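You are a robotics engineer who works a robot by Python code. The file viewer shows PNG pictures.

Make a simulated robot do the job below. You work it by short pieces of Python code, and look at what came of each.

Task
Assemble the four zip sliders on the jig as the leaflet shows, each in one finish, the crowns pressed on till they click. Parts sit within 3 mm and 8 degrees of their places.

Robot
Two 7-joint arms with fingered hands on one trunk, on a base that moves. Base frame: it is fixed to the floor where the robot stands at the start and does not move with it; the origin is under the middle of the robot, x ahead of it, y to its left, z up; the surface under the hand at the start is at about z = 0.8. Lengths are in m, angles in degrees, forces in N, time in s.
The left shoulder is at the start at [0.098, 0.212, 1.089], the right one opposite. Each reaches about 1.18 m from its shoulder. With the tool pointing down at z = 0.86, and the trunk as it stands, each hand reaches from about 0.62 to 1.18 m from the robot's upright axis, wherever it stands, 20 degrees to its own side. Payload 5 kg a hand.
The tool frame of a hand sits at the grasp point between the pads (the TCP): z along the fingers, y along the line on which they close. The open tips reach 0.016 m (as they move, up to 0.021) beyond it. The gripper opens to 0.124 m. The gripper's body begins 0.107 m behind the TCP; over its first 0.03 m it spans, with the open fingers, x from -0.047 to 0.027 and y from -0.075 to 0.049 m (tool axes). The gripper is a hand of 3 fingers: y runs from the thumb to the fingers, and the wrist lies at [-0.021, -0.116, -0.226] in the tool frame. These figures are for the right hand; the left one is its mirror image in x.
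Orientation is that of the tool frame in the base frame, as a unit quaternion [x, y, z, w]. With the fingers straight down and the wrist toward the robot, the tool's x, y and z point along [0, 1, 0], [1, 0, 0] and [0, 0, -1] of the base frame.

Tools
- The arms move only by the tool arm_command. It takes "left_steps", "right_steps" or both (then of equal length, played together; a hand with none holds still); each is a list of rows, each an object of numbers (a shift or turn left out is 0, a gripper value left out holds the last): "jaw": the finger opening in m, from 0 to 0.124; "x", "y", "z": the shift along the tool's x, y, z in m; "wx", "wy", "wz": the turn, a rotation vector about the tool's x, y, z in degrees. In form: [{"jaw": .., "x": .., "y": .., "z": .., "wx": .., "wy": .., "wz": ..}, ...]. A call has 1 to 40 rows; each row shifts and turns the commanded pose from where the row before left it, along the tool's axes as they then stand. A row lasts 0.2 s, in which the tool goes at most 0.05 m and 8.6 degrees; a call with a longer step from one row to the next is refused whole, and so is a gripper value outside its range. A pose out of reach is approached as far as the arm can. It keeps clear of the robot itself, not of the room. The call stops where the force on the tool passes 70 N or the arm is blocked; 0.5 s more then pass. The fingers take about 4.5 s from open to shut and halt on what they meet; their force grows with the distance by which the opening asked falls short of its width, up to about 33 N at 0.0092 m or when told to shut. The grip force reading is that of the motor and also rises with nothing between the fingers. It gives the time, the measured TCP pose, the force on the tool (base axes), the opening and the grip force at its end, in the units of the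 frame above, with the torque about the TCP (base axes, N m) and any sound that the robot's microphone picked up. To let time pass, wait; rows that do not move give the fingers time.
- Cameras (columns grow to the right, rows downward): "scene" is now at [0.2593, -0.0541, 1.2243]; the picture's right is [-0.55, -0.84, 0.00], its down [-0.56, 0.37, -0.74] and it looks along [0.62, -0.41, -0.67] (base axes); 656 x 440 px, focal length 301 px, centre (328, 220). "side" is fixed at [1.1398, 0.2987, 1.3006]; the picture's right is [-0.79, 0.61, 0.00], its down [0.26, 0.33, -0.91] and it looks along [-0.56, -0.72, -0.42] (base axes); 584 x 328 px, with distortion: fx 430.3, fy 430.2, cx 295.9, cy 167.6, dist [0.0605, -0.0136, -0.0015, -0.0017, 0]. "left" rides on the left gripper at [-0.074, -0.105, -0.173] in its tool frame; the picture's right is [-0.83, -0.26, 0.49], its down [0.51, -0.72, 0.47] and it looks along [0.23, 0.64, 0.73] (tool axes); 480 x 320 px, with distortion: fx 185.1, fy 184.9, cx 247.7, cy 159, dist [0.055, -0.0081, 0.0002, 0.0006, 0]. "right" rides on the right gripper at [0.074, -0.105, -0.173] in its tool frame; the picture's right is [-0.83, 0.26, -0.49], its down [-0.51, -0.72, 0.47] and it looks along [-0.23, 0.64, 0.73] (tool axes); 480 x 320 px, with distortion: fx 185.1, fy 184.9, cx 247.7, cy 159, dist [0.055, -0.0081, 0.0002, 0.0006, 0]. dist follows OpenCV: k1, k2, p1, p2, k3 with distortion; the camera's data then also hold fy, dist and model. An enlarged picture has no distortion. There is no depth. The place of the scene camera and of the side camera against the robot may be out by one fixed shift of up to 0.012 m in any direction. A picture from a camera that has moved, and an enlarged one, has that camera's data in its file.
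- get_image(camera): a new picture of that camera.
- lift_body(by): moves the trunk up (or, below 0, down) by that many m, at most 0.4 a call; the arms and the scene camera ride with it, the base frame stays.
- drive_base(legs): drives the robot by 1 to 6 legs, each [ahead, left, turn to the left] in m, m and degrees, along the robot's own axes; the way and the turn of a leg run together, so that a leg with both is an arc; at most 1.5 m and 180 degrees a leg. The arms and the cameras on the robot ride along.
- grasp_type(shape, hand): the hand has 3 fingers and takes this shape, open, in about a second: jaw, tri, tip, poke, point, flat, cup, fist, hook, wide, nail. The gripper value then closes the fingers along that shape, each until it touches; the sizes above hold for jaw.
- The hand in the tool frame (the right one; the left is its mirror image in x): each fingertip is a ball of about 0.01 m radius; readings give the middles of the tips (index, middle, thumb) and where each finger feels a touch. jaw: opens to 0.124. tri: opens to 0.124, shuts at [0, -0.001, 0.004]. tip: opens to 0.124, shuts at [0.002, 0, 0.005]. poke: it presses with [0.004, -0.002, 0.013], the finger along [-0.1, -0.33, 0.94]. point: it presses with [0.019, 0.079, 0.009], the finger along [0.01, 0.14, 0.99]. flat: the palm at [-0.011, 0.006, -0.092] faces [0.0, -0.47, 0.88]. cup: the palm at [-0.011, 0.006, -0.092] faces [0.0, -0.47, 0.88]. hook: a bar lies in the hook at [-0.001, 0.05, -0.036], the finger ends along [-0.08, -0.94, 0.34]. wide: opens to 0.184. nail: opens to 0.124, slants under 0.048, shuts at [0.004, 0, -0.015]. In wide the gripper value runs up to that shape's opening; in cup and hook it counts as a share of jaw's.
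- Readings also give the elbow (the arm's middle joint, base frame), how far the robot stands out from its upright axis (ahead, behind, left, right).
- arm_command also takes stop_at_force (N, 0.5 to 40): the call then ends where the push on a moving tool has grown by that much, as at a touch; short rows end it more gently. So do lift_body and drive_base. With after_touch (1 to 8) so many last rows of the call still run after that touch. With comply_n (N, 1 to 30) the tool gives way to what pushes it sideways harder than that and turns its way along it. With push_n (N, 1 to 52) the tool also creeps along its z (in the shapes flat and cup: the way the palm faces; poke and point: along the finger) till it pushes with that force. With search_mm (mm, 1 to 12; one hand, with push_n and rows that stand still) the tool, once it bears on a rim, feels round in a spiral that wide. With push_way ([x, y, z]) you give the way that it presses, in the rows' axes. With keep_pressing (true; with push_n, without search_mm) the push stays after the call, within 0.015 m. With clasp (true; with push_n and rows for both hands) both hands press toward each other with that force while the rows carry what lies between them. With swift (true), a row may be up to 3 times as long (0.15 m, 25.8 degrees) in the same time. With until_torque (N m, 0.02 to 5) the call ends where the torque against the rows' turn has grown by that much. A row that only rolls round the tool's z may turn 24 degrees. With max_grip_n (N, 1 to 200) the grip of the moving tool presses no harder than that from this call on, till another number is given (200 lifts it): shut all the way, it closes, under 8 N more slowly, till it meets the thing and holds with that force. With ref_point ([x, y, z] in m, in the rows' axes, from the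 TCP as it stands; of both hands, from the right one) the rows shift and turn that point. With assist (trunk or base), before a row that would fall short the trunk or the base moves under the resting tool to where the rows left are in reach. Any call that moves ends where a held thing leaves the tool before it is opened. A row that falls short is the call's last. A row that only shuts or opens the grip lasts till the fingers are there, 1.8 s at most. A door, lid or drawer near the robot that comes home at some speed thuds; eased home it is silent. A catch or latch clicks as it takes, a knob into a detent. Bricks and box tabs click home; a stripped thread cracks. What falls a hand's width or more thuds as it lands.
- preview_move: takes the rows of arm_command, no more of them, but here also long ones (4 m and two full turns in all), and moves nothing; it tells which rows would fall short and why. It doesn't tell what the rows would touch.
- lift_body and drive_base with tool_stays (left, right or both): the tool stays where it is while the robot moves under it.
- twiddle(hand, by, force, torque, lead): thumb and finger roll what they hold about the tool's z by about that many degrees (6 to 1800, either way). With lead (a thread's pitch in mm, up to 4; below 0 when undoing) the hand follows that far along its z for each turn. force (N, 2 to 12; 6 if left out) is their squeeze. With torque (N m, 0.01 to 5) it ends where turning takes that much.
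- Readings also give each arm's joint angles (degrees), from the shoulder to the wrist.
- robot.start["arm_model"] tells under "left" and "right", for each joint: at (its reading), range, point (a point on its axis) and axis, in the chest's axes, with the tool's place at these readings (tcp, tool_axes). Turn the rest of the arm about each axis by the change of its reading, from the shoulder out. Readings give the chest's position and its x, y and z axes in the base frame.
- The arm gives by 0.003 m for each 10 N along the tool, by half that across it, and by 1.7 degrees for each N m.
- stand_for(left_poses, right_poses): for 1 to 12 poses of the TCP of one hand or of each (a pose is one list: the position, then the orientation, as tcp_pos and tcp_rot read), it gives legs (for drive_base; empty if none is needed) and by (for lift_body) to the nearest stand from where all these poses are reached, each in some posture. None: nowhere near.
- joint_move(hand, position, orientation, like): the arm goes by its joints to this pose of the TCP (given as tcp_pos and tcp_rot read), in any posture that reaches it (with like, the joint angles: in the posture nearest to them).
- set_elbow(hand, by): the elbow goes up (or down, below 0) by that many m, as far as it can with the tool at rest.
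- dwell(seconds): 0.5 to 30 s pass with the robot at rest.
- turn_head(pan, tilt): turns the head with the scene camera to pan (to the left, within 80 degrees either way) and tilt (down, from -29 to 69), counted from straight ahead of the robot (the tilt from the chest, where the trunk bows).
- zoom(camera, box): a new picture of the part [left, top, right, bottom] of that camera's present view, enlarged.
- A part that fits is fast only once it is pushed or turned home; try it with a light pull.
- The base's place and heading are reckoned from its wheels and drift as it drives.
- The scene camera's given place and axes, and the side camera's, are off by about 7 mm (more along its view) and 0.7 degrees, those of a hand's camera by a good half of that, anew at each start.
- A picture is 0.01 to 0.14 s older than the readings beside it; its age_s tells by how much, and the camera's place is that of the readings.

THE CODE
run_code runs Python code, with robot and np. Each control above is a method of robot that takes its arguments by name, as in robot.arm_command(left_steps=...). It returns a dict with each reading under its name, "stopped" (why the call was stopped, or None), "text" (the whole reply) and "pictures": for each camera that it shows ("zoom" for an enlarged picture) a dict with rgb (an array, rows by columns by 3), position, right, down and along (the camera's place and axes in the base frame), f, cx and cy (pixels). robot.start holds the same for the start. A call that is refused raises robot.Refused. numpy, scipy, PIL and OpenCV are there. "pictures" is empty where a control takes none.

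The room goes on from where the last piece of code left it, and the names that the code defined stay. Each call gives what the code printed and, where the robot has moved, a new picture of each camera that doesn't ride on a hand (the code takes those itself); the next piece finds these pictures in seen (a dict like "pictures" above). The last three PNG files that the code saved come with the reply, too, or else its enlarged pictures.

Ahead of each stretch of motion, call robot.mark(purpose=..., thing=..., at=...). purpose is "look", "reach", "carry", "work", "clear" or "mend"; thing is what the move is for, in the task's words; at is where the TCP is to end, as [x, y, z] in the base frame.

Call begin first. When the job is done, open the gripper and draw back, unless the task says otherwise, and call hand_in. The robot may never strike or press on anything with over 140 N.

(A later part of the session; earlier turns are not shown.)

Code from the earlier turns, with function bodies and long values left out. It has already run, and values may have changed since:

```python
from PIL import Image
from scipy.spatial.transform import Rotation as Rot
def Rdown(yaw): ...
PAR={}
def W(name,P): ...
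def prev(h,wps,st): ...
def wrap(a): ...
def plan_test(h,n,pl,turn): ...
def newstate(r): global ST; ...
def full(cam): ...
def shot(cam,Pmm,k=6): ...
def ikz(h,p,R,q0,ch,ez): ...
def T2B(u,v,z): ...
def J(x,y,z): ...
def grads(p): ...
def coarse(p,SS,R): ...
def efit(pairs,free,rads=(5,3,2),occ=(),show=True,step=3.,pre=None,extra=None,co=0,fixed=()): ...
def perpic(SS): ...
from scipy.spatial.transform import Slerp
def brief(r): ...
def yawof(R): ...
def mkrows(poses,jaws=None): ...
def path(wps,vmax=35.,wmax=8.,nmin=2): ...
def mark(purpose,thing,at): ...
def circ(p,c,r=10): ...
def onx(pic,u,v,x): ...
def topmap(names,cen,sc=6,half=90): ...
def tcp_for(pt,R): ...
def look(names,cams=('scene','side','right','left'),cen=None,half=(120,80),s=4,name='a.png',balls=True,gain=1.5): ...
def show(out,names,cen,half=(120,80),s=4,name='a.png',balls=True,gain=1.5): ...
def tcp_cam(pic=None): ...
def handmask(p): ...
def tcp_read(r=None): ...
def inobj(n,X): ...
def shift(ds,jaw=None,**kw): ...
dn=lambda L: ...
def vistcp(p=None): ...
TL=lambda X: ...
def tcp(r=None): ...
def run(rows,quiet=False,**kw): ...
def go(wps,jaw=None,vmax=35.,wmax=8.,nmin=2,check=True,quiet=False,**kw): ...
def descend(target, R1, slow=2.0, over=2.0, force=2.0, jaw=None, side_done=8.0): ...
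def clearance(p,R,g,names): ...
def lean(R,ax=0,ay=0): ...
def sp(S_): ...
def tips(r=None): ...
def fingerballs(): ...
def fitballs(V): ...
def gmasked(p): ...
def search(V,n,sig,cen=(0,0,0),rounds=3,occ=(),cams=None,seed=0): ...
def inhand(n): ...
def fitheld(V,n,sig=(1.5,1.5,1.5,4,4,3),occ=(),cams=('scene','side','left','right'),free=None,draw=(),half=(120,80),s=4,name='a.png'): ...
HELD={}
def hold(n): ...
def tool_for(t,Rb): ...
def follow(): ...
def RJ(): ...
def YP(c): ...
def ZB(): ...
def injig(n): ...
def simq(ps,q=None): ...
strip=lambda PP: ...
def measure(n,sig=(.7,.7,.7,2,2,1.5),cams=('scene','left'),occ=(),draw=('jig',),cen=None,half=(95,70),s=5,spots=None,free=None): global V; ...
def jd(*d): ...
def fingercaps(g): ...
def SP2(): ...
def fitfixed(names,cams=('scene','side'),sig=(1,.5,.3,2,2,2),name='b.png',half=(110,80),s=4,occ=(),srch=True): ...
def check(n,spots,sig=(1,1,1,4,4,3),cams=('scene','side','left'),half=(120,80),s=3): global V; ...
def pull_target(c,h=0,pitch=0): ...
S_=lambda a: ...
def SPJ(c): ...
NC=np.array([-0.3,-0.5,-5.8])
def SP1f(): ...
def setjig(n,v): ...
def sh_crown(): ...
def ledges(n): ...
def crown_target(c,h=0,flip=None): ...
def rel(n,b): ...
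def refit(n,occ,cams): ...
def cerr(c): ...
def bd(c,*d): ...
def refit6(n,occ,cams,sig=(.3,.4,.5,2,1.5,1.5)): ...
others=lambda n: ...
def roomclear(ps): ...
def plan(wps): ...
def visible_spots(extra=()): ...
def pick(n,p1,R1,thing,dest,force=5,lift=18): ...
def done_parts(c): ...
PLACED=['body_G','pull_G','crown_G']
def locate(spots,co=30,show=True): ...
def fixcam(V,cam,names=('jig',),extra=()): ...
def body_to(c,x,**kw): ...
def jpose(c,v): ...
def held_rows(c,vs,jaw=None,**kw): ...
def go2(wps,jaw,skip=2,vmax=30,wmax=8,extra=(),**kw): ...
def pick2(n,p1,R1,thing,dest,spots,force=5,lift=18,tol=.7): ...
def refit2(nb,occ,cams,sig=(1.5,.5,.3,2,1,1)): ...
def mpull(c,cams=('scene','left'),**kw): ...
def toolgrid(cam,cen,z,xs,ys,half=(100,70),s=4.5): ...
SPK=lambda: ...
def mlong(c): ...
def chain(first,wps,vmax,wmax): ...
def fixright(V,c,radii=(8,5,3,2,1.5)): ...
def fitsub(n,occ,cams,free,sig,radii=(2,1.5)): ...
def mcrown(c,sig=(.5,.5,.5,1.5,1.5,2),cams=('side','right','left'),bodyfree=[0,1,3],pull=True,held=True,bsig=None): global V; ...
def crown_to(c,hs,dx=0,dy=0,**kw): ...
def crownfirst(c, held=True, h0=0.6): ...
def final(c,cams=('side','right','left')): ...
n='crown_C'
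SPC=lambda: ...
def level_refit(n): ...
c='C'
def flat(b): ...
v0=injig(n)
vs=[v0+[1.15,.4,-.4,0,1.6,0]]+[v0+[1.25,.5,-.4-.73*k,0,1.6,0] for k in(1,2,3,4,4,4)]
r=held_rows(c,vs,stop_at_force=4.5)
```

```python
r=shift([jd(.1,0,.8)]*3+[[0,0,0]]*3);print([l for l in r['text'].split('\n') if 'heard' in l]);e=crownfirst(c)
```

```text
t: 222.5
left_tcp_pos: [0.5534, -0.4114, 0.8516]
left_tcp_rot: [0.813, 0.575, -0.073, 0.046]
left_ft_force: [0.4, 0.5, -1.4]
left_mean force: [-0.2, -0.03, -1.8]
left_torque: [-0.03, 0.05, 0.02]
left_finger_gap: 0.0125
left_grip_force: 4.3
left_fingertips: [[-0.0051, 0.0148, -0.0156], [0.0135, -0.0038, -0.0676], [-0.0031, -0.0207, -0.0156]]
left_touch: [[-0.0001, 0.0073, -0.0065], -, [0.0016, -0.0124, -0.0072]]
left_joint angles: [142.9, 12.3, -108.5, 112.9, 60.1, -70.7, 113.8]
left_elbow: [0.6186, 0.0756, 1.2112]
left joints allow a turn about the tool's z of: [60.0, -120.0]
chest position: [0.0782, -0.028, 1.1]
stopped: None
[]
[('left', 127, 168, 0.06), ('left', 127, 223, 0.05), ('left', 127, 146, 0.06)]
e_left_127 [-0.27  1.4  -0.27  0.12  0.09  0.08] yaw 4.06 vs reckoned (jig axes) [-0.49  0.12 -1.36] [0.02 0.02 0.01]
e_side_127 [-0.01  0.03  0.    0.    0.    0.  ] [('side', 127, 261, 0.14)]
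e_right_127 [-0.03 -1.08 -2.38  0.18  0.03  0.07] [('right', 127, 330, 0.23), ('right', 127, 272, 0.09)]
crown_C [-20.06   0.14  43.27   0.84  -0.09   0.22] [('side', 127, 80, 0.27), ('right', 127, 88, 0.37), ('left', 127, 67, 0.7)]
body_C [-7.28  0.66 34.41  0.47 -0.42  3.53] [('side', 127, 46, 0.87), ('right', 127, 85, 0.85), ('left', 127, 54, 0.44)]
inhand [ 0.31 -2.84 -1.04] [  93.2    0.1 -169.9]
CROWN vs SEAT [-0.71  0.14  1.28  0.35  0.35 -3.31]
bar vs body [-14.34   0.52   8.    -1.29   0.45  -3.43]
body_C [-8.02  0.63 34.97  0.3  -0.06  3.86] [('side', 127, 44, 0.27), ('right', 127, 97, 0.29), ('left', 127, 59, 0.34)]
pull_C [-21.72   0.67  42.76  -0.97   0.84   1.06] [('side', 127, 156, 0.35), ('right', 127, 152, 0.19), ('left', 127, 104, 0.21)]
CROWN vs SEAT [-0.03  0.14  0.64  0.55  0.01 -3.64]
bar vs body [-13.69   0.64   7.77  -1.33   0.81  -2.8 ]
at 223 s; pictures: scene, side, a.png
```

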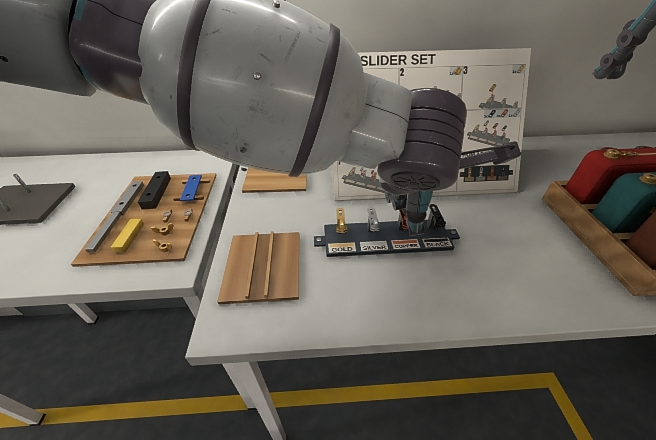

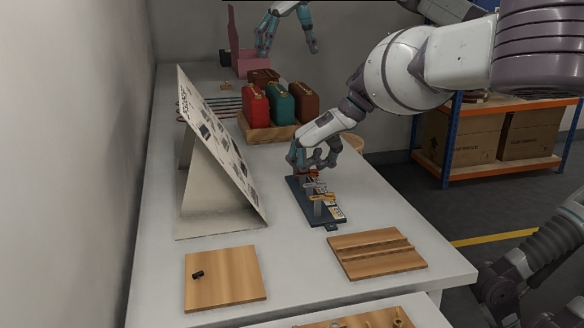

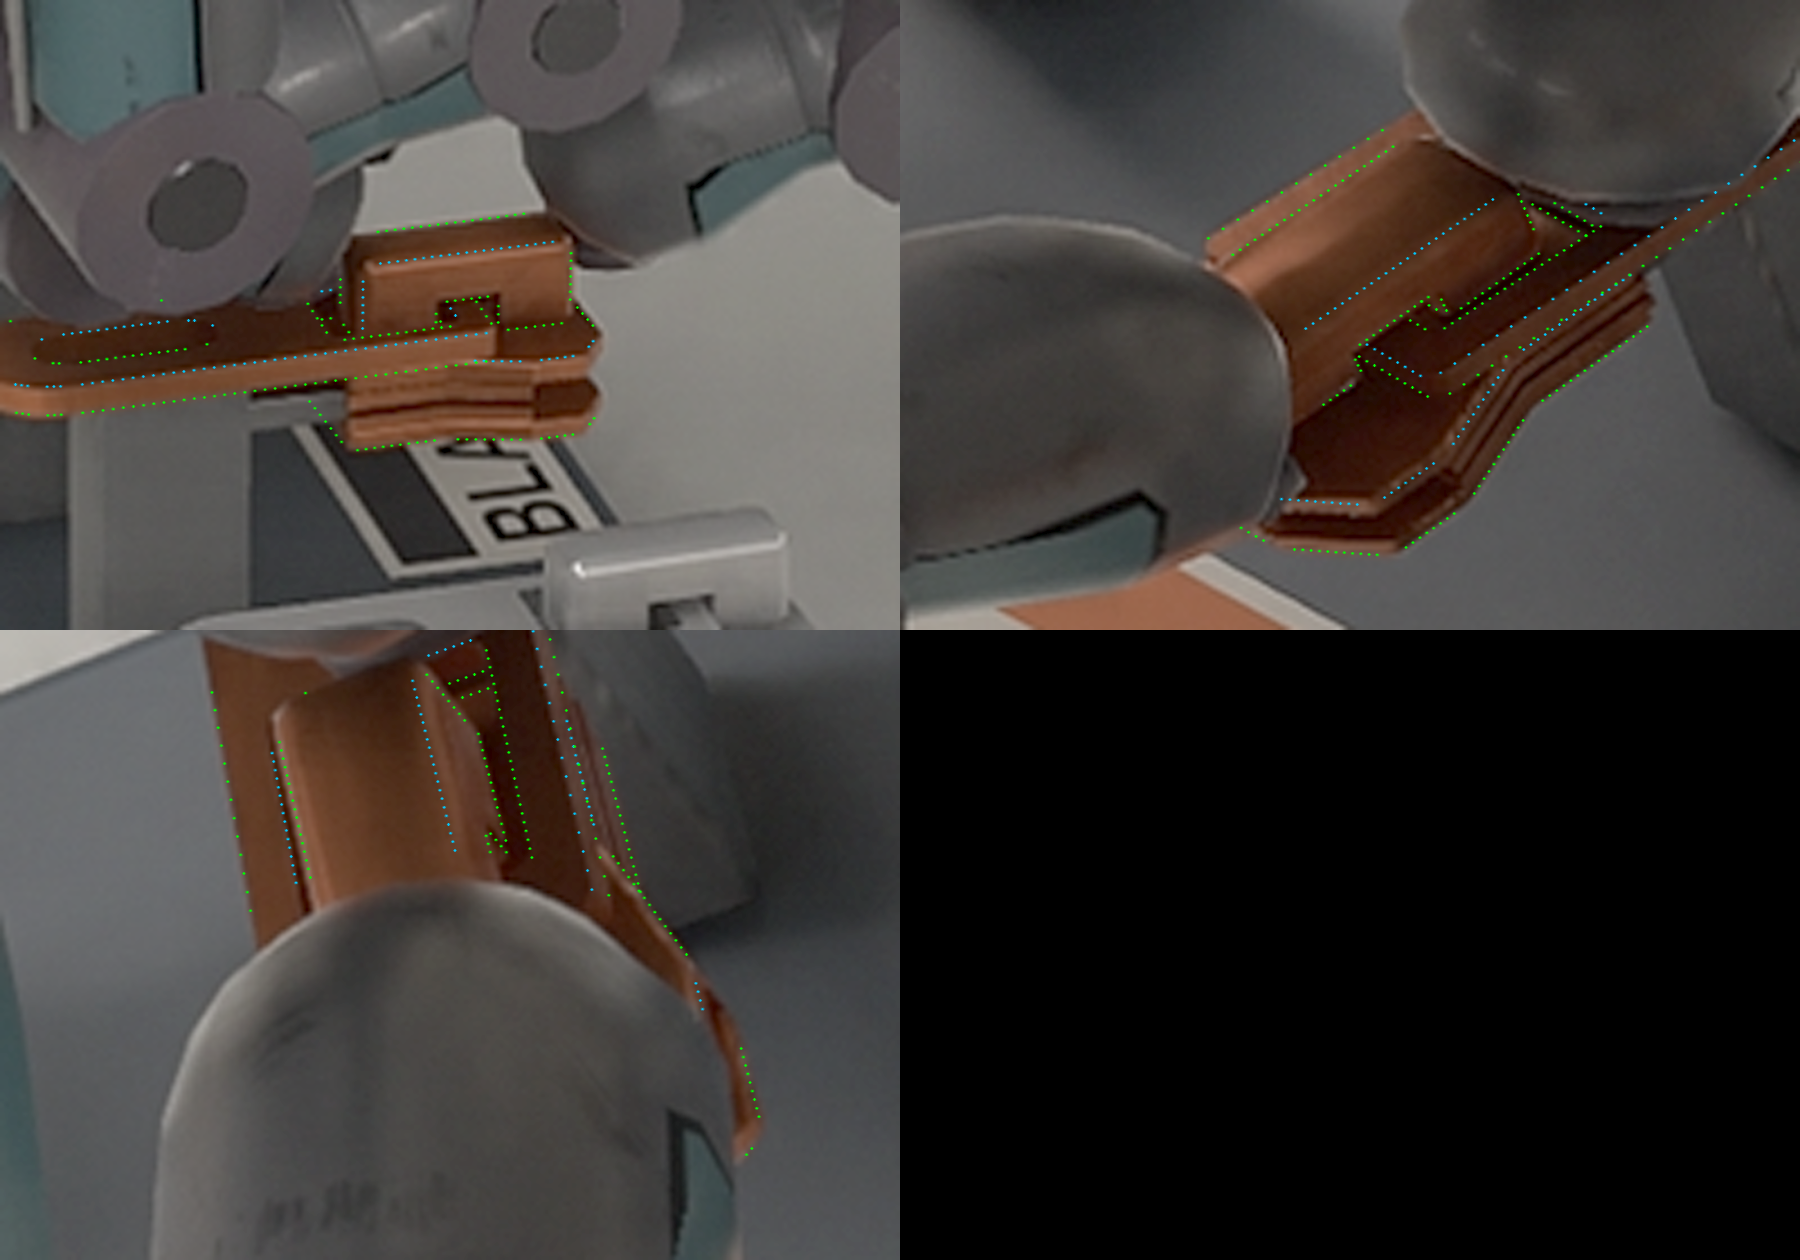

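```python
mark('clear','copper crown',tcp()[0]+[0,0,20])
p,R=tcp();r=run(mkrows([(p+jd(.2,0,-.9),R)],[None])+[dict(jaw=0.025)],quiet=True);HELD.clear();PLACED.append('crown_C')
setjig('crown_C',[-20.0,.1,42.7,.6,0,0]);setjig('body_C',[-8.05,.25,34.45,.6,0,0]);setjig('pull_C',[-21.7,.6,42.33,-.9,.1,0])
e=final(c);Image.open('a.png').save('b.png')
n='crown_K';R1=lean(Rdown(PAR[n][3]+4),-1,-11.5);p1=W(n,[0,0,5.0])-R1@(NC+[0.3,-1,0])
p,R=tcp();sl=Slerp([0,1],Rot.from_matrix([R,R1]))
wps=[(p+jd(0,0,18),S_(.0)),(p+jd(10,34,40),S_(.08)),(J(50,120,78),S_(.4)),(p1+jd(-90,-14,58),S_(.82)),(p1+jd(-14,0,30),S_(1)),(p1+[0,0,13],R1)]
ps=path(wps,30,8,2);print(roomclear(ps+[(p1,R1)]),np.round(simq(ps)[-1][0]))
for q in ps: print(np.round(inobj('jig',q[0]),1),round(yawof(q[1]),1),clearance(q[0],q[1],26,PLACED),roomclear([q]))
t=robot.preview_move(left_steps=mkrows(ps+[(p1-jd(0,0,2),R1)],[None]*(len(ps)+1)))['text'];print(t)
if 'every row' in t and min(roomclear(ps))>15 and abs(injig('crown_C')[0]+20)<.8:
    mark('reach','black crown',p1);r=run(mkrows(ps,[None]*len(ps)))
    locate(SPC());V=look([n],cams=('side','left'),cen=W(n,[0,0,8]),s=3.5);print(np.round((p1-tcp()[0])@Rdown(PAR[n][3]),2))
```

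```text
[('left', 128, 168, 0.05), ('left', 128, 227, 0.05), ('left', 128, 132, 0.06)]
e_left_128 [-0.29  1.42 -0.27  0.11  0.08  0.08] yaw 4.06 vs reckoned (jig axes) [-0.03  0.26  1.35] [-0.   -0.03  0.  ]
e_side_128 [ 0.01  0.02  0.   -0.    0.01  0.01] [('side', 128, 261, 0.24)]
e_right_128 [ 0.46 -0.69 -1.7   0.11  0.1   0.08] [('right', 128, 359, 0.14), ('right', 128, 277, 0.13)]
crown_C [-19.71   0.38  42.66   0.1    0.29  -0.99] [('side', 128, 82, 0.24), ('right', 128, 116, 0.45), ('left', 128, 94, 0.58)]
body_C [-7.76  0.61 34.45  0.19 -0.04  2.33] [('side', 128, 45, 0.31), ('right', 128, 84, 0.33), ('left', 128, 55, 0.45)]
pull_C [-21.65   0.76  42.21  -1.05  -0.01   0.22] [('side', 128, 154, 0.19), ('right', 128, 177, 0.14), ('left', 128, 151, 0.22)]
CROWN vs SEAT [ 0.05  0.14  0.54 -0.11  0.33 -3.32]
bar vs body [-13.89   0.51   7.76  -1.24  -0.02  -2.11]
[103, 29, 50, 65] [ 137.   24. -113.   82.   62.  -59.   97.]
[-17.  -29.9  56.3] 4.1 {} [301, 303, 113, 139]
[-13.  -15.   76.8] 5.0 {} [308, 309, 119, 146]
[-4.  12.6 82.7] 6.3 {} [304, 303, 115, 142]
[ 5.6 39.5 82.2] 7.8 {} [297, 293, 106, 134]
[16.8 67.4 81.2] 9.3 {} [288, 282, 97, 125]
[30.2 93.9 79.9] 10.9 {} [278, 269, 86, 117]
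[ 46.3 116.2  78.3] 12.4 {} [267, 253, 77, 112]
[ 65.6 134.6  76.4] 14.0 {} [253, 234, 73, 106]
[ 86.9 153.1  73.4] 15.6 {} [238, 212, 74, 105]
[109.9 171.   69.6] 17.2 {} [222, 189, 83, 107]
[133.9 187.6  64.9] 18.8 {} [207, 164, 97, 113]
[158.4 202.1  59.6] 20.5 {} [190, 140, 114, 122]
[183.1 213.6  53.7] 22.0 {} [174, 117, 132, 133]
[210.6 220.7  46.1] 23.4 {} [154, 91, 106, 120]
[238.  224.1  35.9] 24.7 {} [133, 64, 79, 94]
[259.9 225.7  20.8] 25.6 {} [114, 41, 58, 73]
[267.5 225.4  10. ] 25.6 {} [107, 33, 50, 65]
every row is in reach
left fingertips at the last pose, as now bent (base frame): [[0.939, -0.293, 0.822], [0.911, -0.268, 0.861], [0.893, -0.292, 0.823]]
t: 227.7
left_tcp_pos: [0.9185, -0.2902, 0.821]
left_tcp_rot: [0.691, 0.716, -0.062, 0.077]
left_ft_force: [0.0, -0.1, 0.7]
left_torque: [-0.02, 0.01, 0.0]
left_finger_gap: 0.0248
left_grip_force: 0.0
left_fingertips: [[-0.0048, 0.0219, -0.0146], [0.0135, -0.0049, -0.0572], [-0.0025, -0.0238, -0.0151]]
left_joint angles: [136.6, 23.9, -113.2, 81.0, 62.4, -58.7, 96.1]
left_elbow: [0.6384, 0.1654, 1.1532]
left joints allow a turn about the tool's z of: [50.0, -100.0]
chest position: [0.0781, -0.0278, 1.1004]
stopped: None
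[('left', 129, 32, 0.07), ('left', 129, 24, 0.23), ('left', 129, 67, 0.13), ('left', 129, 60, 0.21), ('left', 129, 26, 0.24)]
e_left_129 [ 0.41 -1.52  0.51 -0.03  0.05 -0.11] yaw 25.51 vs reckoned (jig axes) [ 2.95 -0.9   1.2 ] [ 0.22  0.06 -0.1 ]
[ 1.92 -2.41 14.2 ]
at 228 s; pictures: scene, side, b.png, a.png
```

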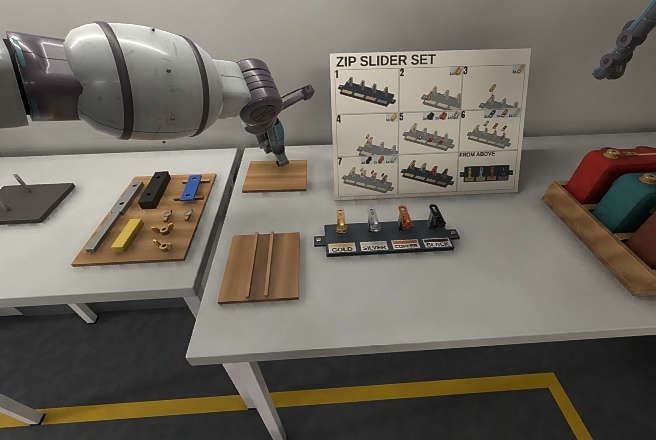

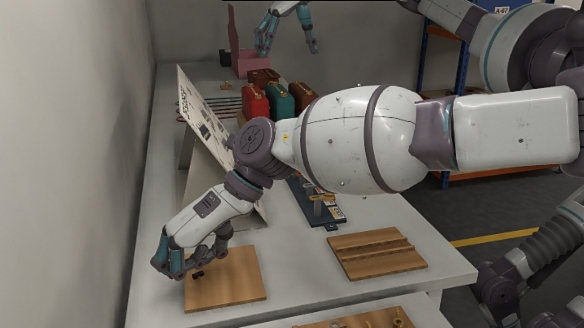

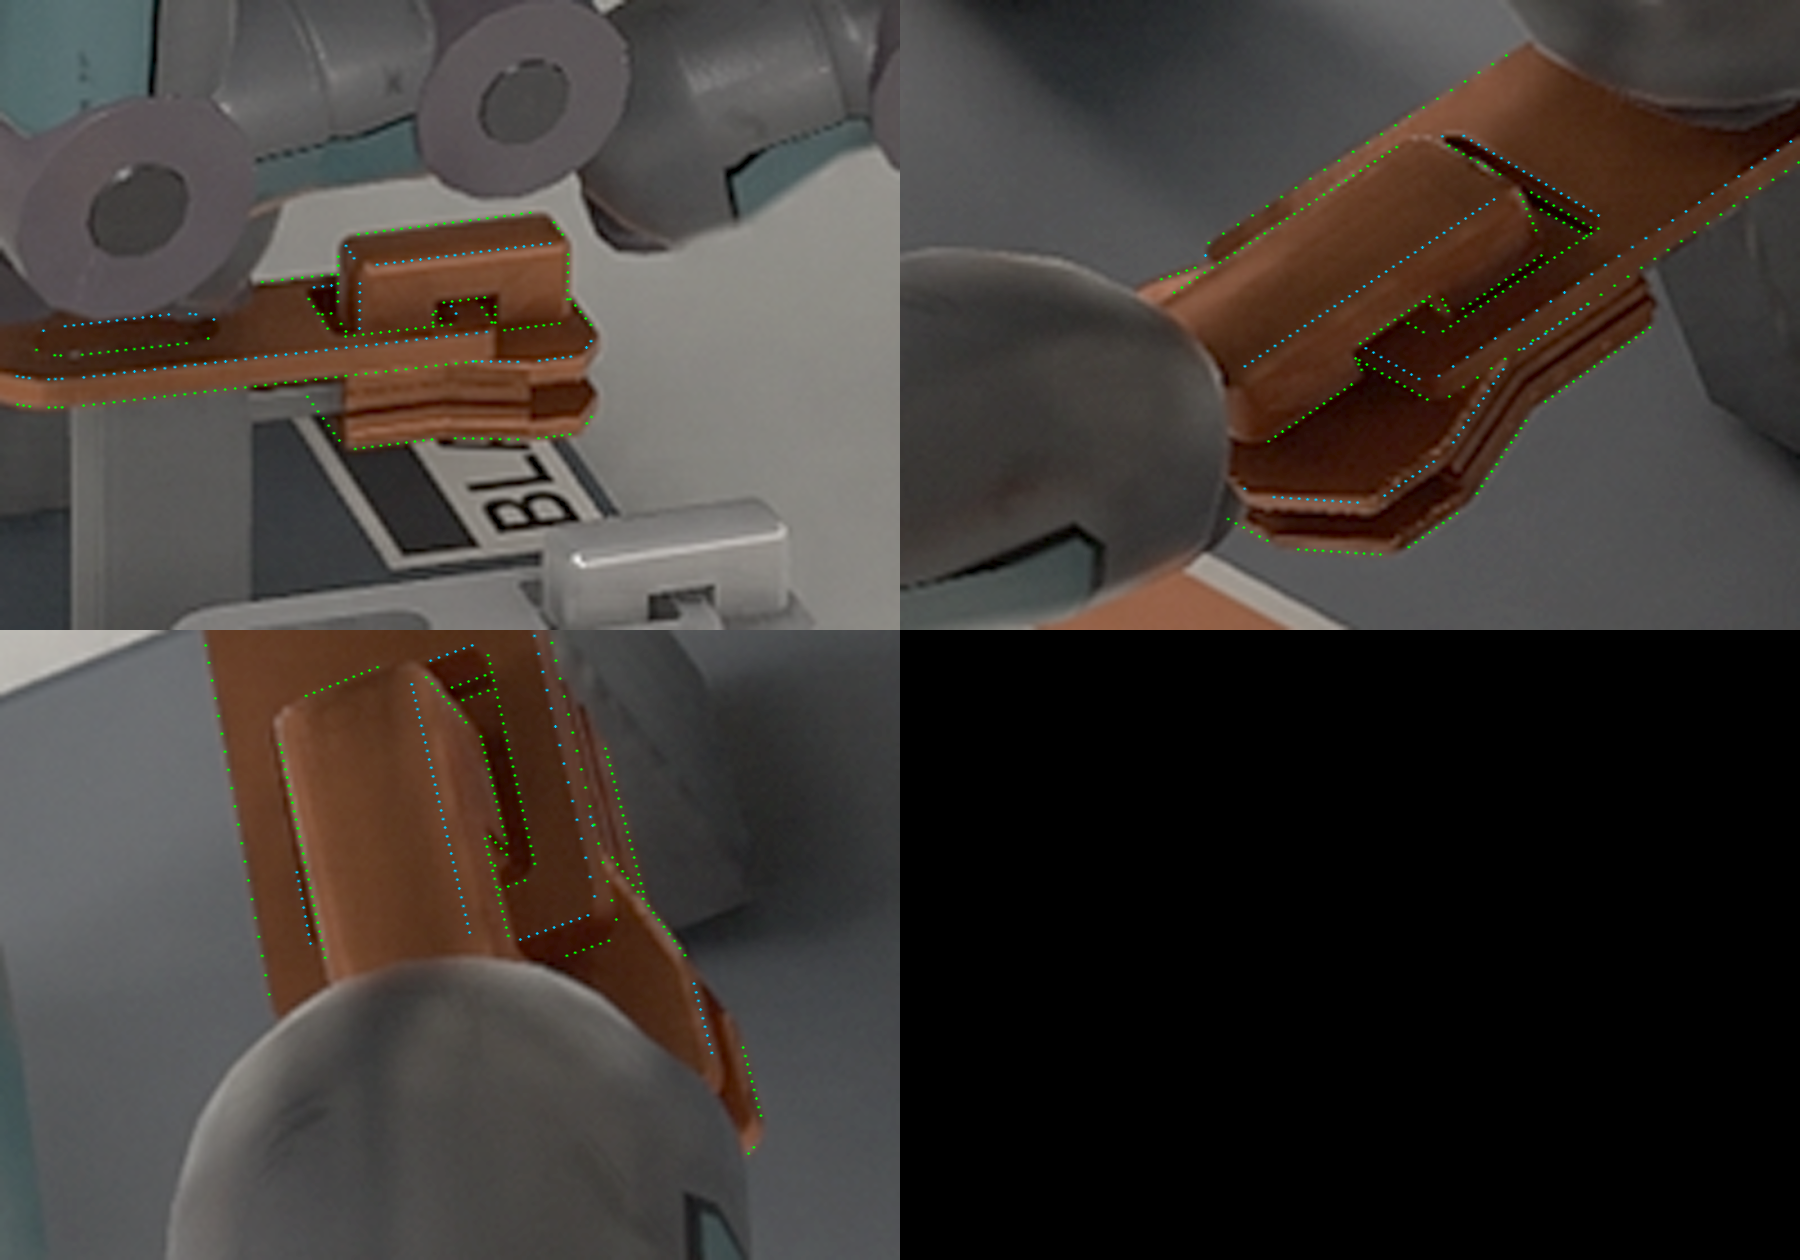

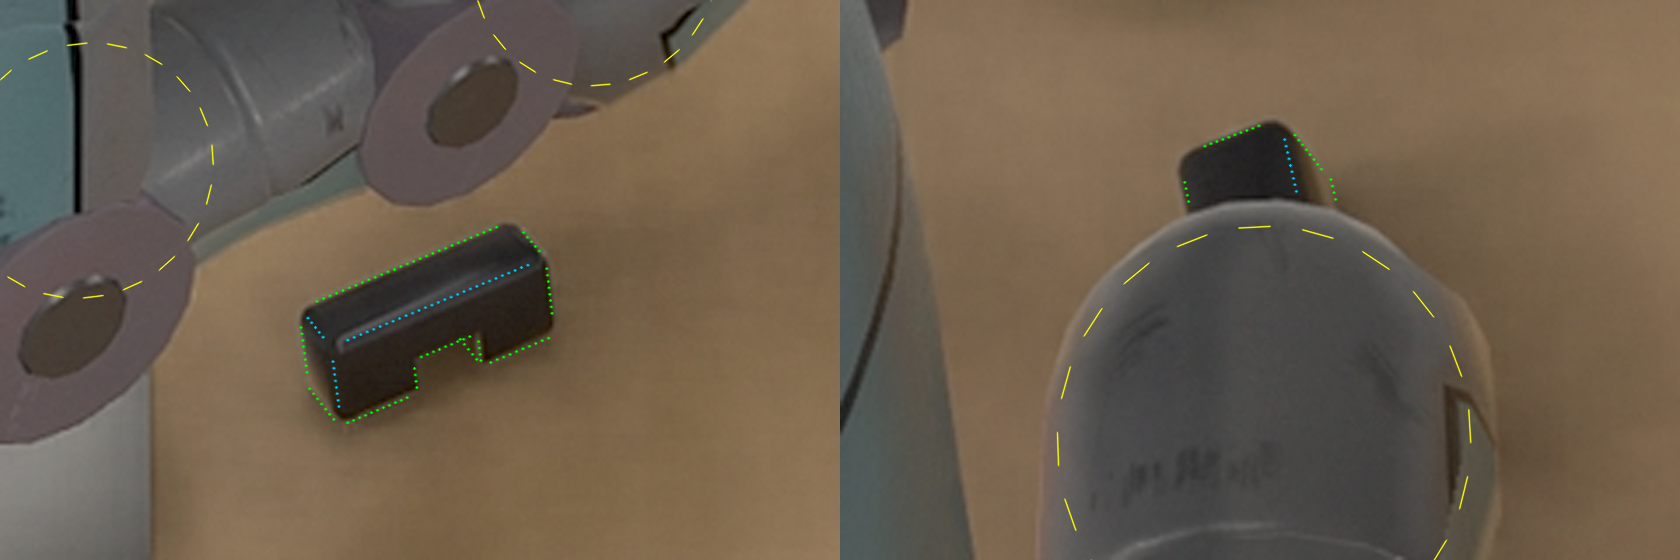

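```python
setjig('body_C',[-7.85,.35,34.45,.2,0,.3])
ok=pick2(n,p1,R1,'black crown',J(-18,-90,42),SPC,force=4,lift=14,tol=.9);print(ok)
if ok: check(n,SPC(),(1.2,1,1,3,3,3),cams=('side','left'),half=(120,90),s=3.5)
```

```text
rows 5 read err mm [-0.36 -0.86  0.03] deg [ 0.1  -0.21 -0.03]
[('left', 130, 35, 0.1), ('left', 130, 24, 0.27), ('left', 130, 79, 0.21), ('left', 130, 61, 0.18), ('left', 130, 25, 0.22)]
e_left_130 [ 0.29 -1.57  0.86  0.07  0.03 -0.07] yaw 25.51 vs reckoned (jig axes) [ 0.83 -2.21  0.87] [ 0.22 -0.09 -0.11]
left to go (tool axes) [2.48 0.19 0.39]
{'left_touch': [[0.0013, 0.0084, -0.0062], None, [0.0028, -0.0119, -0.0062]], 'left_finger_gap': 0.0122, 'left_grip_force': 4.1, 'left_mean force': [0.42, 0.08, 0.53]}
t: 231.9
left_tcp_pos: [0.9166, -0.2889, 0.82]
left_tcp_rot: [0.692, 0.715, -0.062, 0.08]
left_ft_force: [0.3, 0.1, -0.6]
left_torque: [0.0, -0.04, 0.02]
left_finger_gap: 0.0121
left_grip_force: 3.7
left_fingertips: [[-0.0064, 0.0152, -0.0141], [0.013, -0.0042, -0.0662], [-0.0032, -0.0196, -0.0157]]
left_touch: [[0.0003, 0.0083, -0.0061], -, [0.0023, -0.0124, -0.0061]]
left_joint angles: [136.5, 24.4, -113.2, 81.9, 61.6, -58.7, 96.8]
left_elbow: [0.6419, 0.175, 1.1565]
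left joints allow a turn about the tool's z of: [50.0, -100.0]
chest position: [0.0779, -0.0277, 1.1007]
stopped: None
True
[('left', 132, 35, 0.05), ('left', 132, 28, 0.12), ('left', 132, 48, 0.14), ('left', 132, 40, 0.16), ('left', 132, 26, 0.21)]
e_left_132 [ 0.62 -1.13 -1.36 -0.07 -0.   -0.08] yaw 25.45 vs reckoned (jig axes) [-0.37  0.51 -1.05] [-0.13 -0.13 -0.07]
n 163 median|r| 0.30
  crown_K [ 913.07 -287.92  822.07   -3.25   -3.43   12.88] +- [0.07 0.08 0.07 0.61 0.7  0.58]
[('side', 132, 108, 0.57), ('left', 132, 55, 0.22)]
score 438 in tool [ 2.51 -1.9  -1.29] balls [[17.2, -1.1, 14.3], [-16.4, 0.0, 15.8]]
inhand rot [  95.4    1.1 -155.8]
at 232 s; pictures: scene, side, a.png
```

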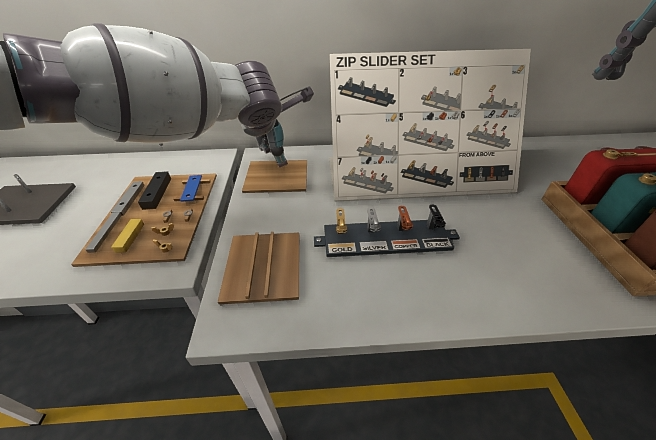

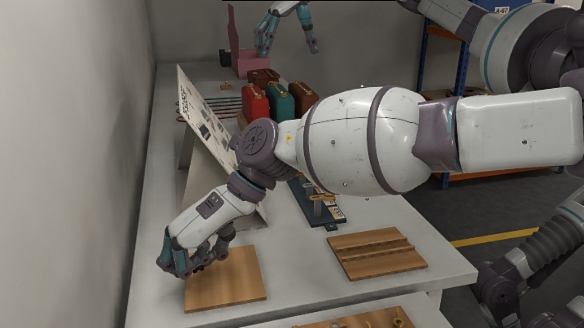

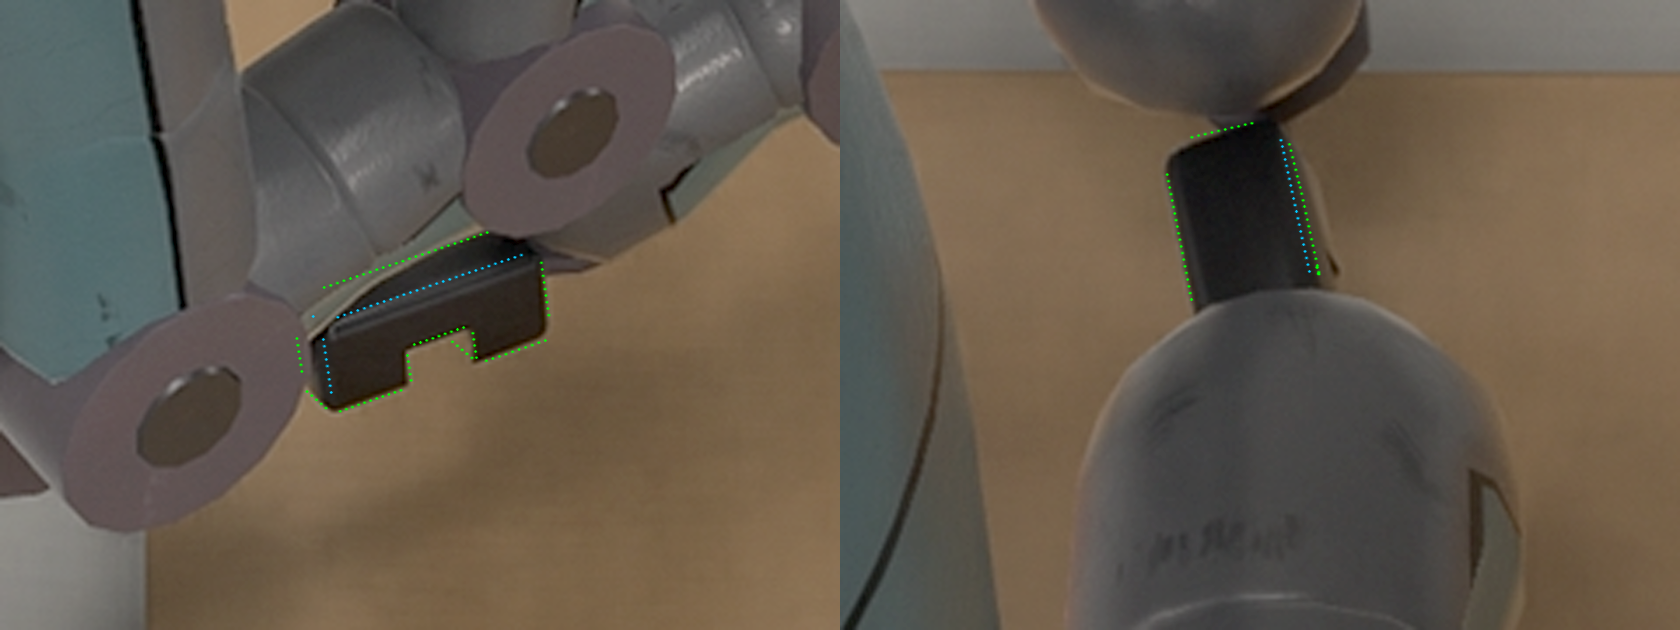

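```python
HELD['t']=np.array([.9,-2.2,-.6]);HELD['R']=Rot.from_euler('ZYX',[94,-1,-168.7],degrees=True).as_matrix();follow();level_refit(n);print(HELD['t'],Rot.from_matrix(HELD['R']).as_euler('ZYX',degrees=True));show(V,[n],W(n,[0,0,4]),(120,90),3.5,'b.png',balls=False)
c='K';p,R=tcp()
pe,Re=tool_for(*crown_target(c,12));pf,Rf=tool_for(*crown_target(c,0));sl=Slerp([0,1],Rot.from_matrix([R,Re]))
wps=[(p+jd(-22,-2,24),S_(.02)),(J(160,200,58),S_(.2)),(J(62,135,80),S_(.45)),(J(4,20,88),S_(.75)),(pe+jd(3,20,26),S_(.95)),(pe,Re)]
ps=path(wps,28,7,2)
for q in ps: print(np.round(inobj('jig',q[0]),1),round(yawof(q[1]),1),clearance(q[0],q[1],12,PLACED),roomclear([q]))
if plan(wps):
    mark('carry','black crown',pf)
    r=go2(wps,None,vmax=28,wmax=7,extra=[(pf-jd(2,3,2),Rf)])
    e=mcrown(c,sig=(.6,.6,.6,2,2,2),bodyfree=[0,1,3])
```

```text
[('side', 132, 102, 0.36), ('left', 132, 54, 0.28)]
[ 912.8718 -289.4424  821.8008   -2.1426   -3.9549    0.    ]
[ 1.0718 -2.1524 -0.7286] [  94.4471    1.8796 -168.5912]
[259.8 225.7  20.1] 25.3 {} [115, 42, 58, 73]
[240.8 223.1  36.2] 24.8 {} [131, 61, 77, 91]
[217.5 218.1  44.8] 23.7 {} [147, 83, 99, 113]
[191.5 211.2  51.1] 22.6 {} [165, 107, 124, 131]
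[166.  202.5  56.6] 21.5 {} [183, 131, 117, 123]
[142.6 191.6  62.3] 20.4 {} [199, 154, 103, 116]
[119.5 178.2  68.1] 19.2 {} [215, 177, 90, 110]
[ 97.3 163.1  73.3] 18.1 {} [231, 200, 81, 108]
[ 76.6 147.2  77.6] 16.9 {} [246, 221, 77, 109]
[ 58.  131.3  80.6] 15.7 {} [260, 239, 78, 113]
[ 42.4 111.8  83. ] 14.4 {} [270, 255, 81, 116]
[29.5 88.2 85.1] 13.1 {} [279, 268, 88, 119]
[18.8 62.5 86.8] 11.8 {} [288, 279, 97, 126]
[ 9.5 36.4 87.8] 10.5 {} [295, 288, 105, 133]
[ 1.3 11.2 87.9] 9.3 {} [301, 296, 111, 139]
[ -5.4 -16.1  86.8] 8.1 {} [305, 302, 116, 143]
[-10.5 -43.7  84.4] 6.9 {} [307, 305, 119, 145]
[-14.4 -67.5  80.6] 5.7 {} [307, 307, 120, 146]
[-17.2 -85.1  65.4] 4.8 {} [301, 303, 115, 140]
[-18.1 -91.5  53.6] 4.5 {} [295, 298, 110, 135]
room [117, 44, 60, 75] q [ 142.    6. -106.  106.   65.  -72.  113.] min elbow z 1.17 True
t: 236.4
left_tcp_pos: [0.5288, -0.4657, 0.8641]
left_tcp_rot: [0.809, 0.58, -0.087, 0.034]
left_ft_force: [-0.5, 0.5, 0.0]
left_torque: [-0.01, -0.02, 0.04]
left_finger_gap: 0.0118
left_grip_force: 4.4
left_fingertips: [[-0.0046, 0.0151, -0.0148], [0.013, -0.0042, -0.0662], [-0.0032, -0.0196, -0.0157]]
left_touch: [[0.0008, 0.008, -0.0069], -, [0.0024, -0.0125, -0.0056]]
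left_joint angles: [142.1, 6.0, -105.8, 106.6, 64.3, -71.8, 113.2]
left_elbow: [0.6057, 0.0215, 1.2119]
left joints allow a turn about the tool's z of: [60.0, -90.0]
chest position: [0.0768, -0.0269, 1.1011]
stopped: None
[('left', 133, 97, 0.04), ('left', 133, 240, 0.06), ('left', 133, 165, 0.08)]
e_left_133 [-0.71  1.51  0.52  0.13  0.11  0.03] yaw 4.53 vs reckoned (jig axes) [-2.05  1.53 -0.86] [ 0.02 -0.03  0.07]
e_side_133 [-0.03  0.01  0.03 -0.01  0.01  0.  ] [('side', 133, 175, 0.19)]
e_right_133 [ 0.19 -0.16 -0.99  0.04  0.1   0.  ] [('right', 133, 291, 0.18), ('right', 133, 127, 0.15)]
crown_K [-22.42   1.24  53.72   0.58   2.37   3.31] [('side', 133, 82, 0.49), ('right', 133, 62, 0.68), ('left', 133, 50, 0.39)]
body_K [-8.31 -0.02 34.54  0.35  0.1   0.8 ] [('side', 133, 99, 0.19), ('right', 133, 106, 0.36), ('left', 133, 104, 0.63)]
pull_K [-22.26  -0.05  42.22   0.35  -0.17   0.52] [('side', 133, 192, 0.17), ('right', 133, 190, 0.21), ('left', 133, 95, 0.23)]
inhand [ 1.21 -2.26 -1.1 ] [  93.9   -0.4 -166.1]
CROWN vs SEAT [-2.14  1.62 11.45  0.2   2.27  2.51]
bar vs body [-13.97   0.16   7.66   0.01  -0.27  -0.28]
at 236 s; pictures: scene, side, b.png, a.png
```

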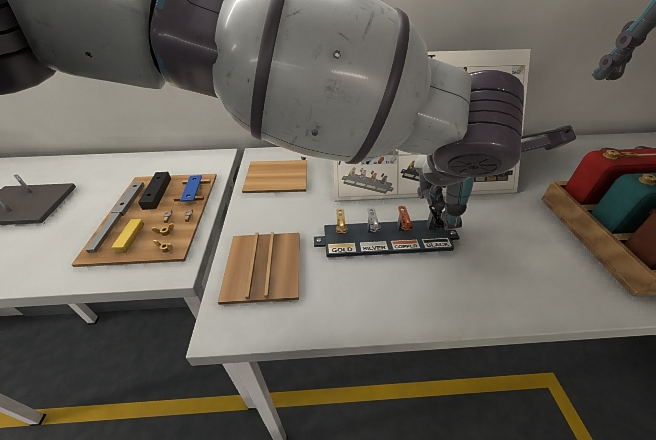

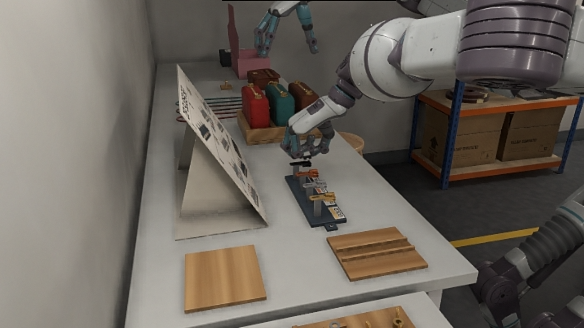

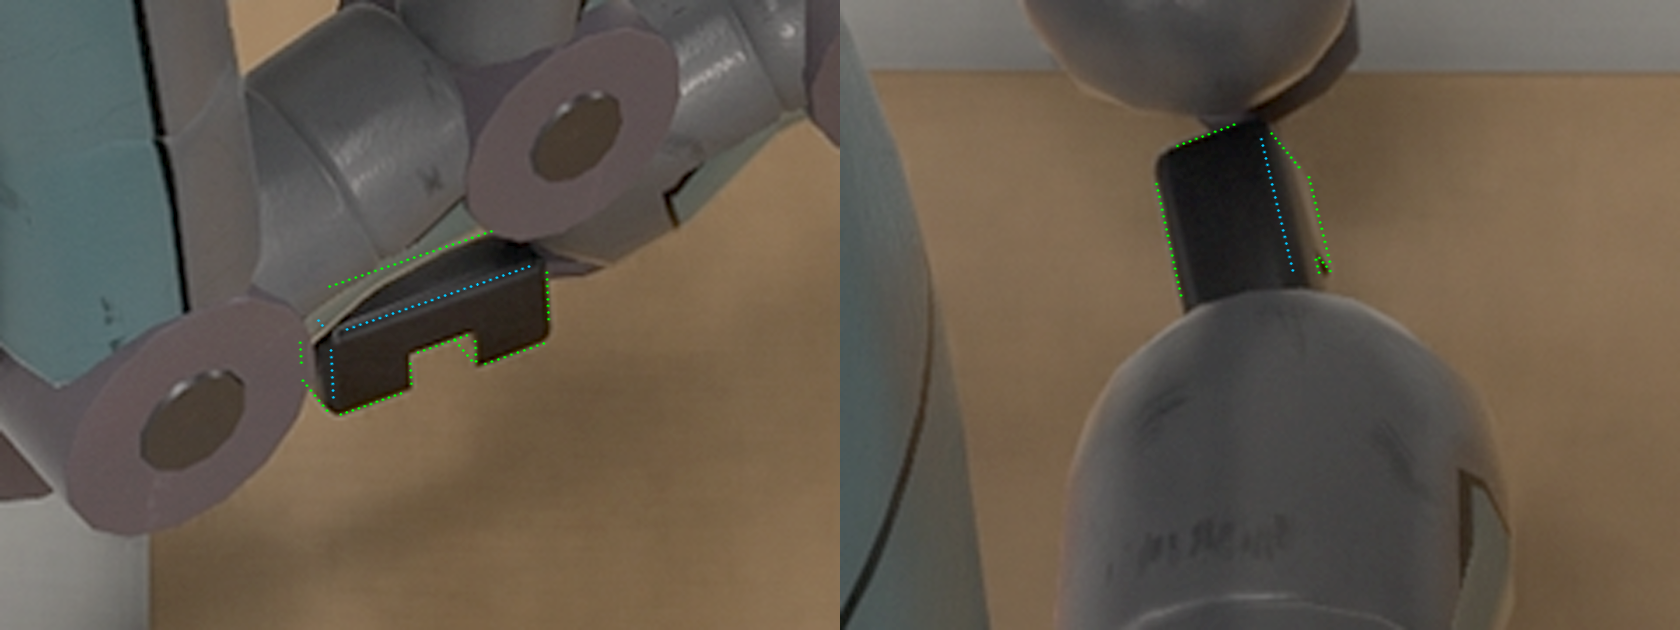

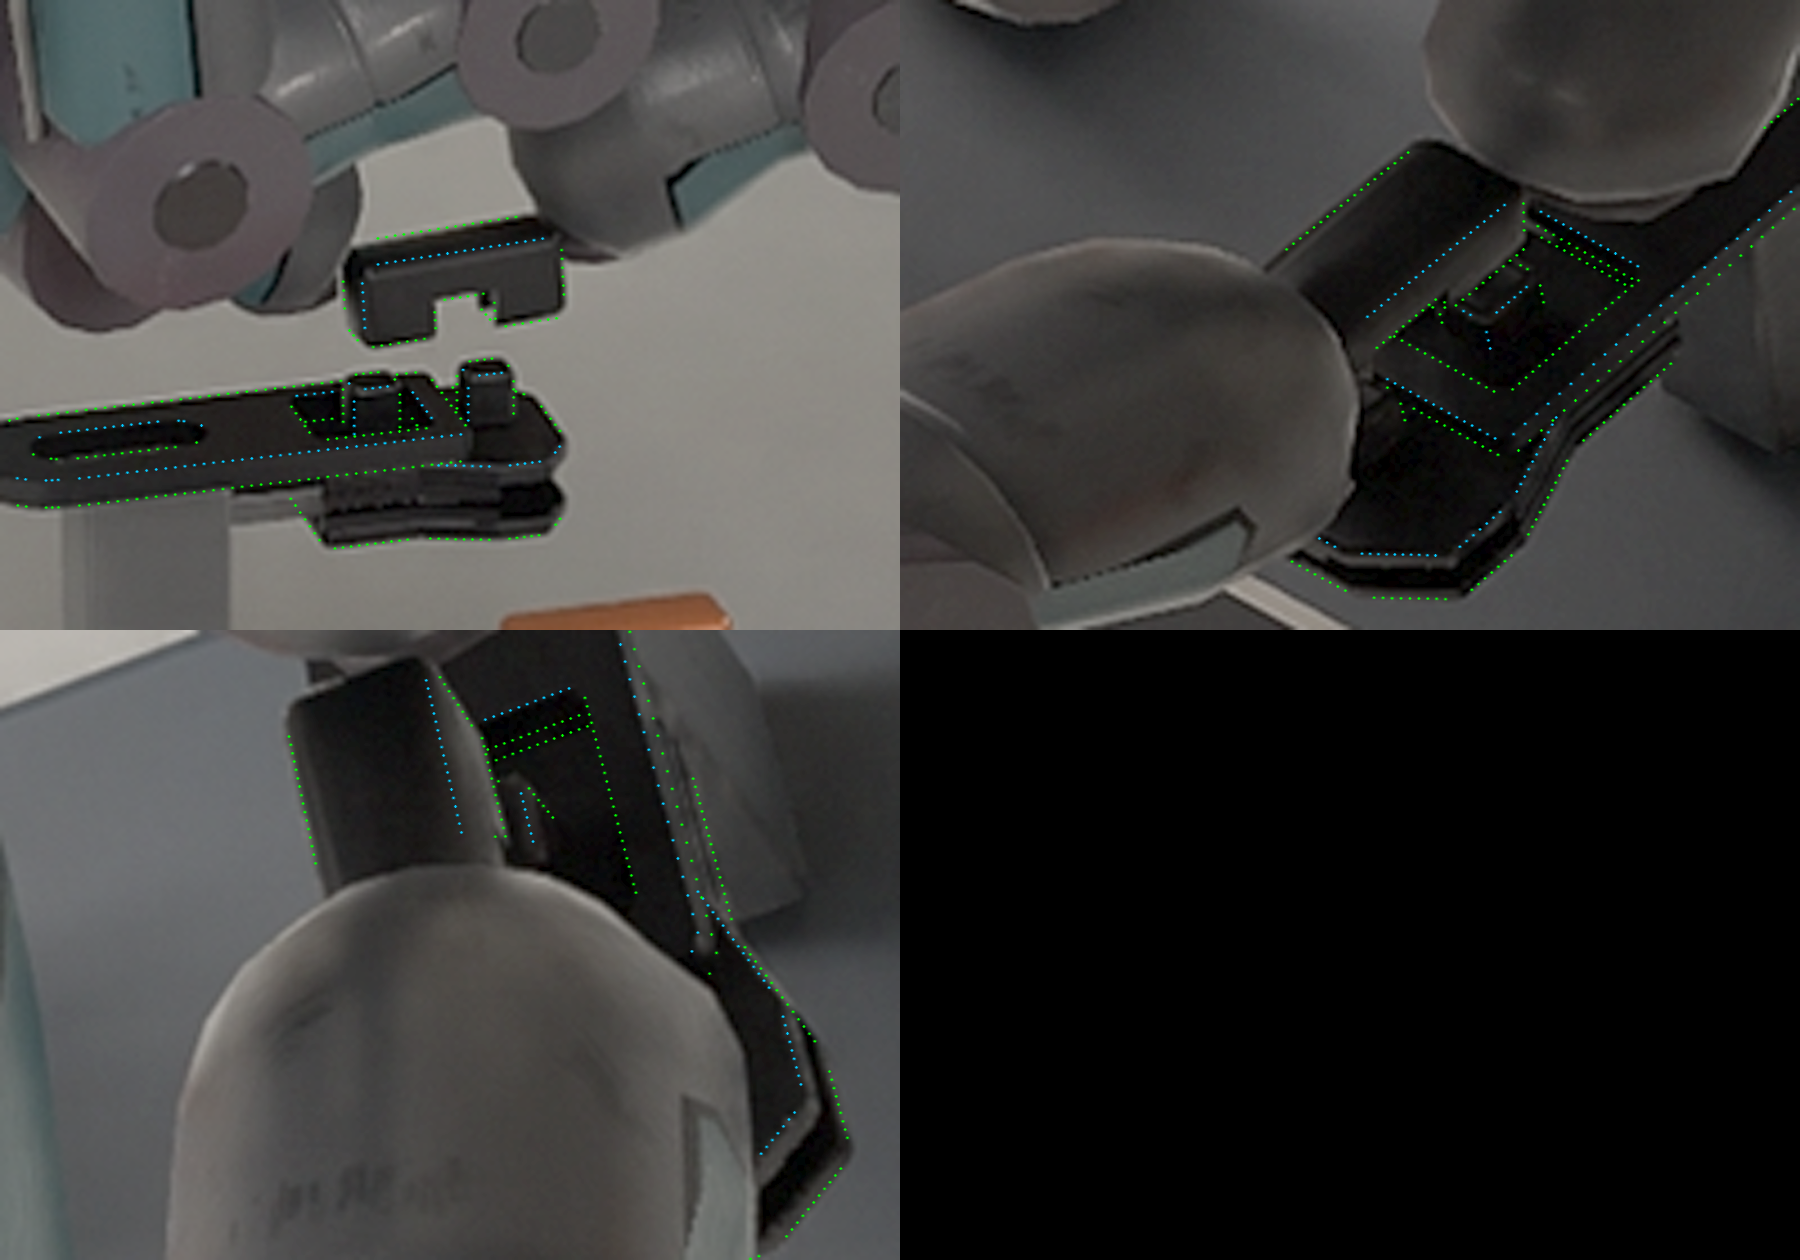

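```python
v0=injig(n);d=np.array([-e[0],-e[1]+.15,7.6-e[2],0,-2.2,-.8])
r=held_rows(c,[v0+d*[.7,.7,.5,0,.8,.8],v0+d],stop_at_force=3,quiet=True);e=mcrown(c)
```

```text
[('left', 134, 94, 0.06), ('left', 134, 241, 0.06), ('left', 134, 183, 0.06)]
e_left_134 [-1.03  1.32 -0.18  0.11  0.15  0.01] yaw 4.5 vs reckoned (jig axes) [0.28 0.37 1.42] [-0.22  0.12 -0.02]
e_side_134 [-0.01 -0.01  0.03 -0.01  0.01  0.  ] [('side', 134, 175, 0.13)]
e_right_134 [-0.54 -0.28 -1.45  0.05 -0.01  0.08] [('right', 134, 259, 0.15), ('right', 134, 122, 0.14)]
crown_K [-19.91   0.05  51.21   1.36   0.35   2.95] [('side', 134, 84, 0.41), ('right', 134, 63, 0.43), ('left', 134, 50, 0.32)]
body_K [-8.31 -0.02 34.54  0.49  0.1   0.8 ] [('side', 134, 95, 0.22), ('right', 134, 80, 0.34), ('left', 134, 60, 0.82)]
pull_K [-22.25  -0.02  42.19   0.29  -0.26   0.45] [('side', 134, 187, 0.16), ('right', 134, 154, 0.15), ('left', 134, 75, 0.15)]
inhand [ 1.13 -2.17 -1.01] [  93.1   -0.2 -165.5]
CROWN vs SEAT [0.37 0.41 8.96 0.87 0.26 2.15]
bar vs body [-13.95   0.23   7.62  -0.2   -0.36  -0.35]
at 237 s; pictures: scene, side, a.png
```

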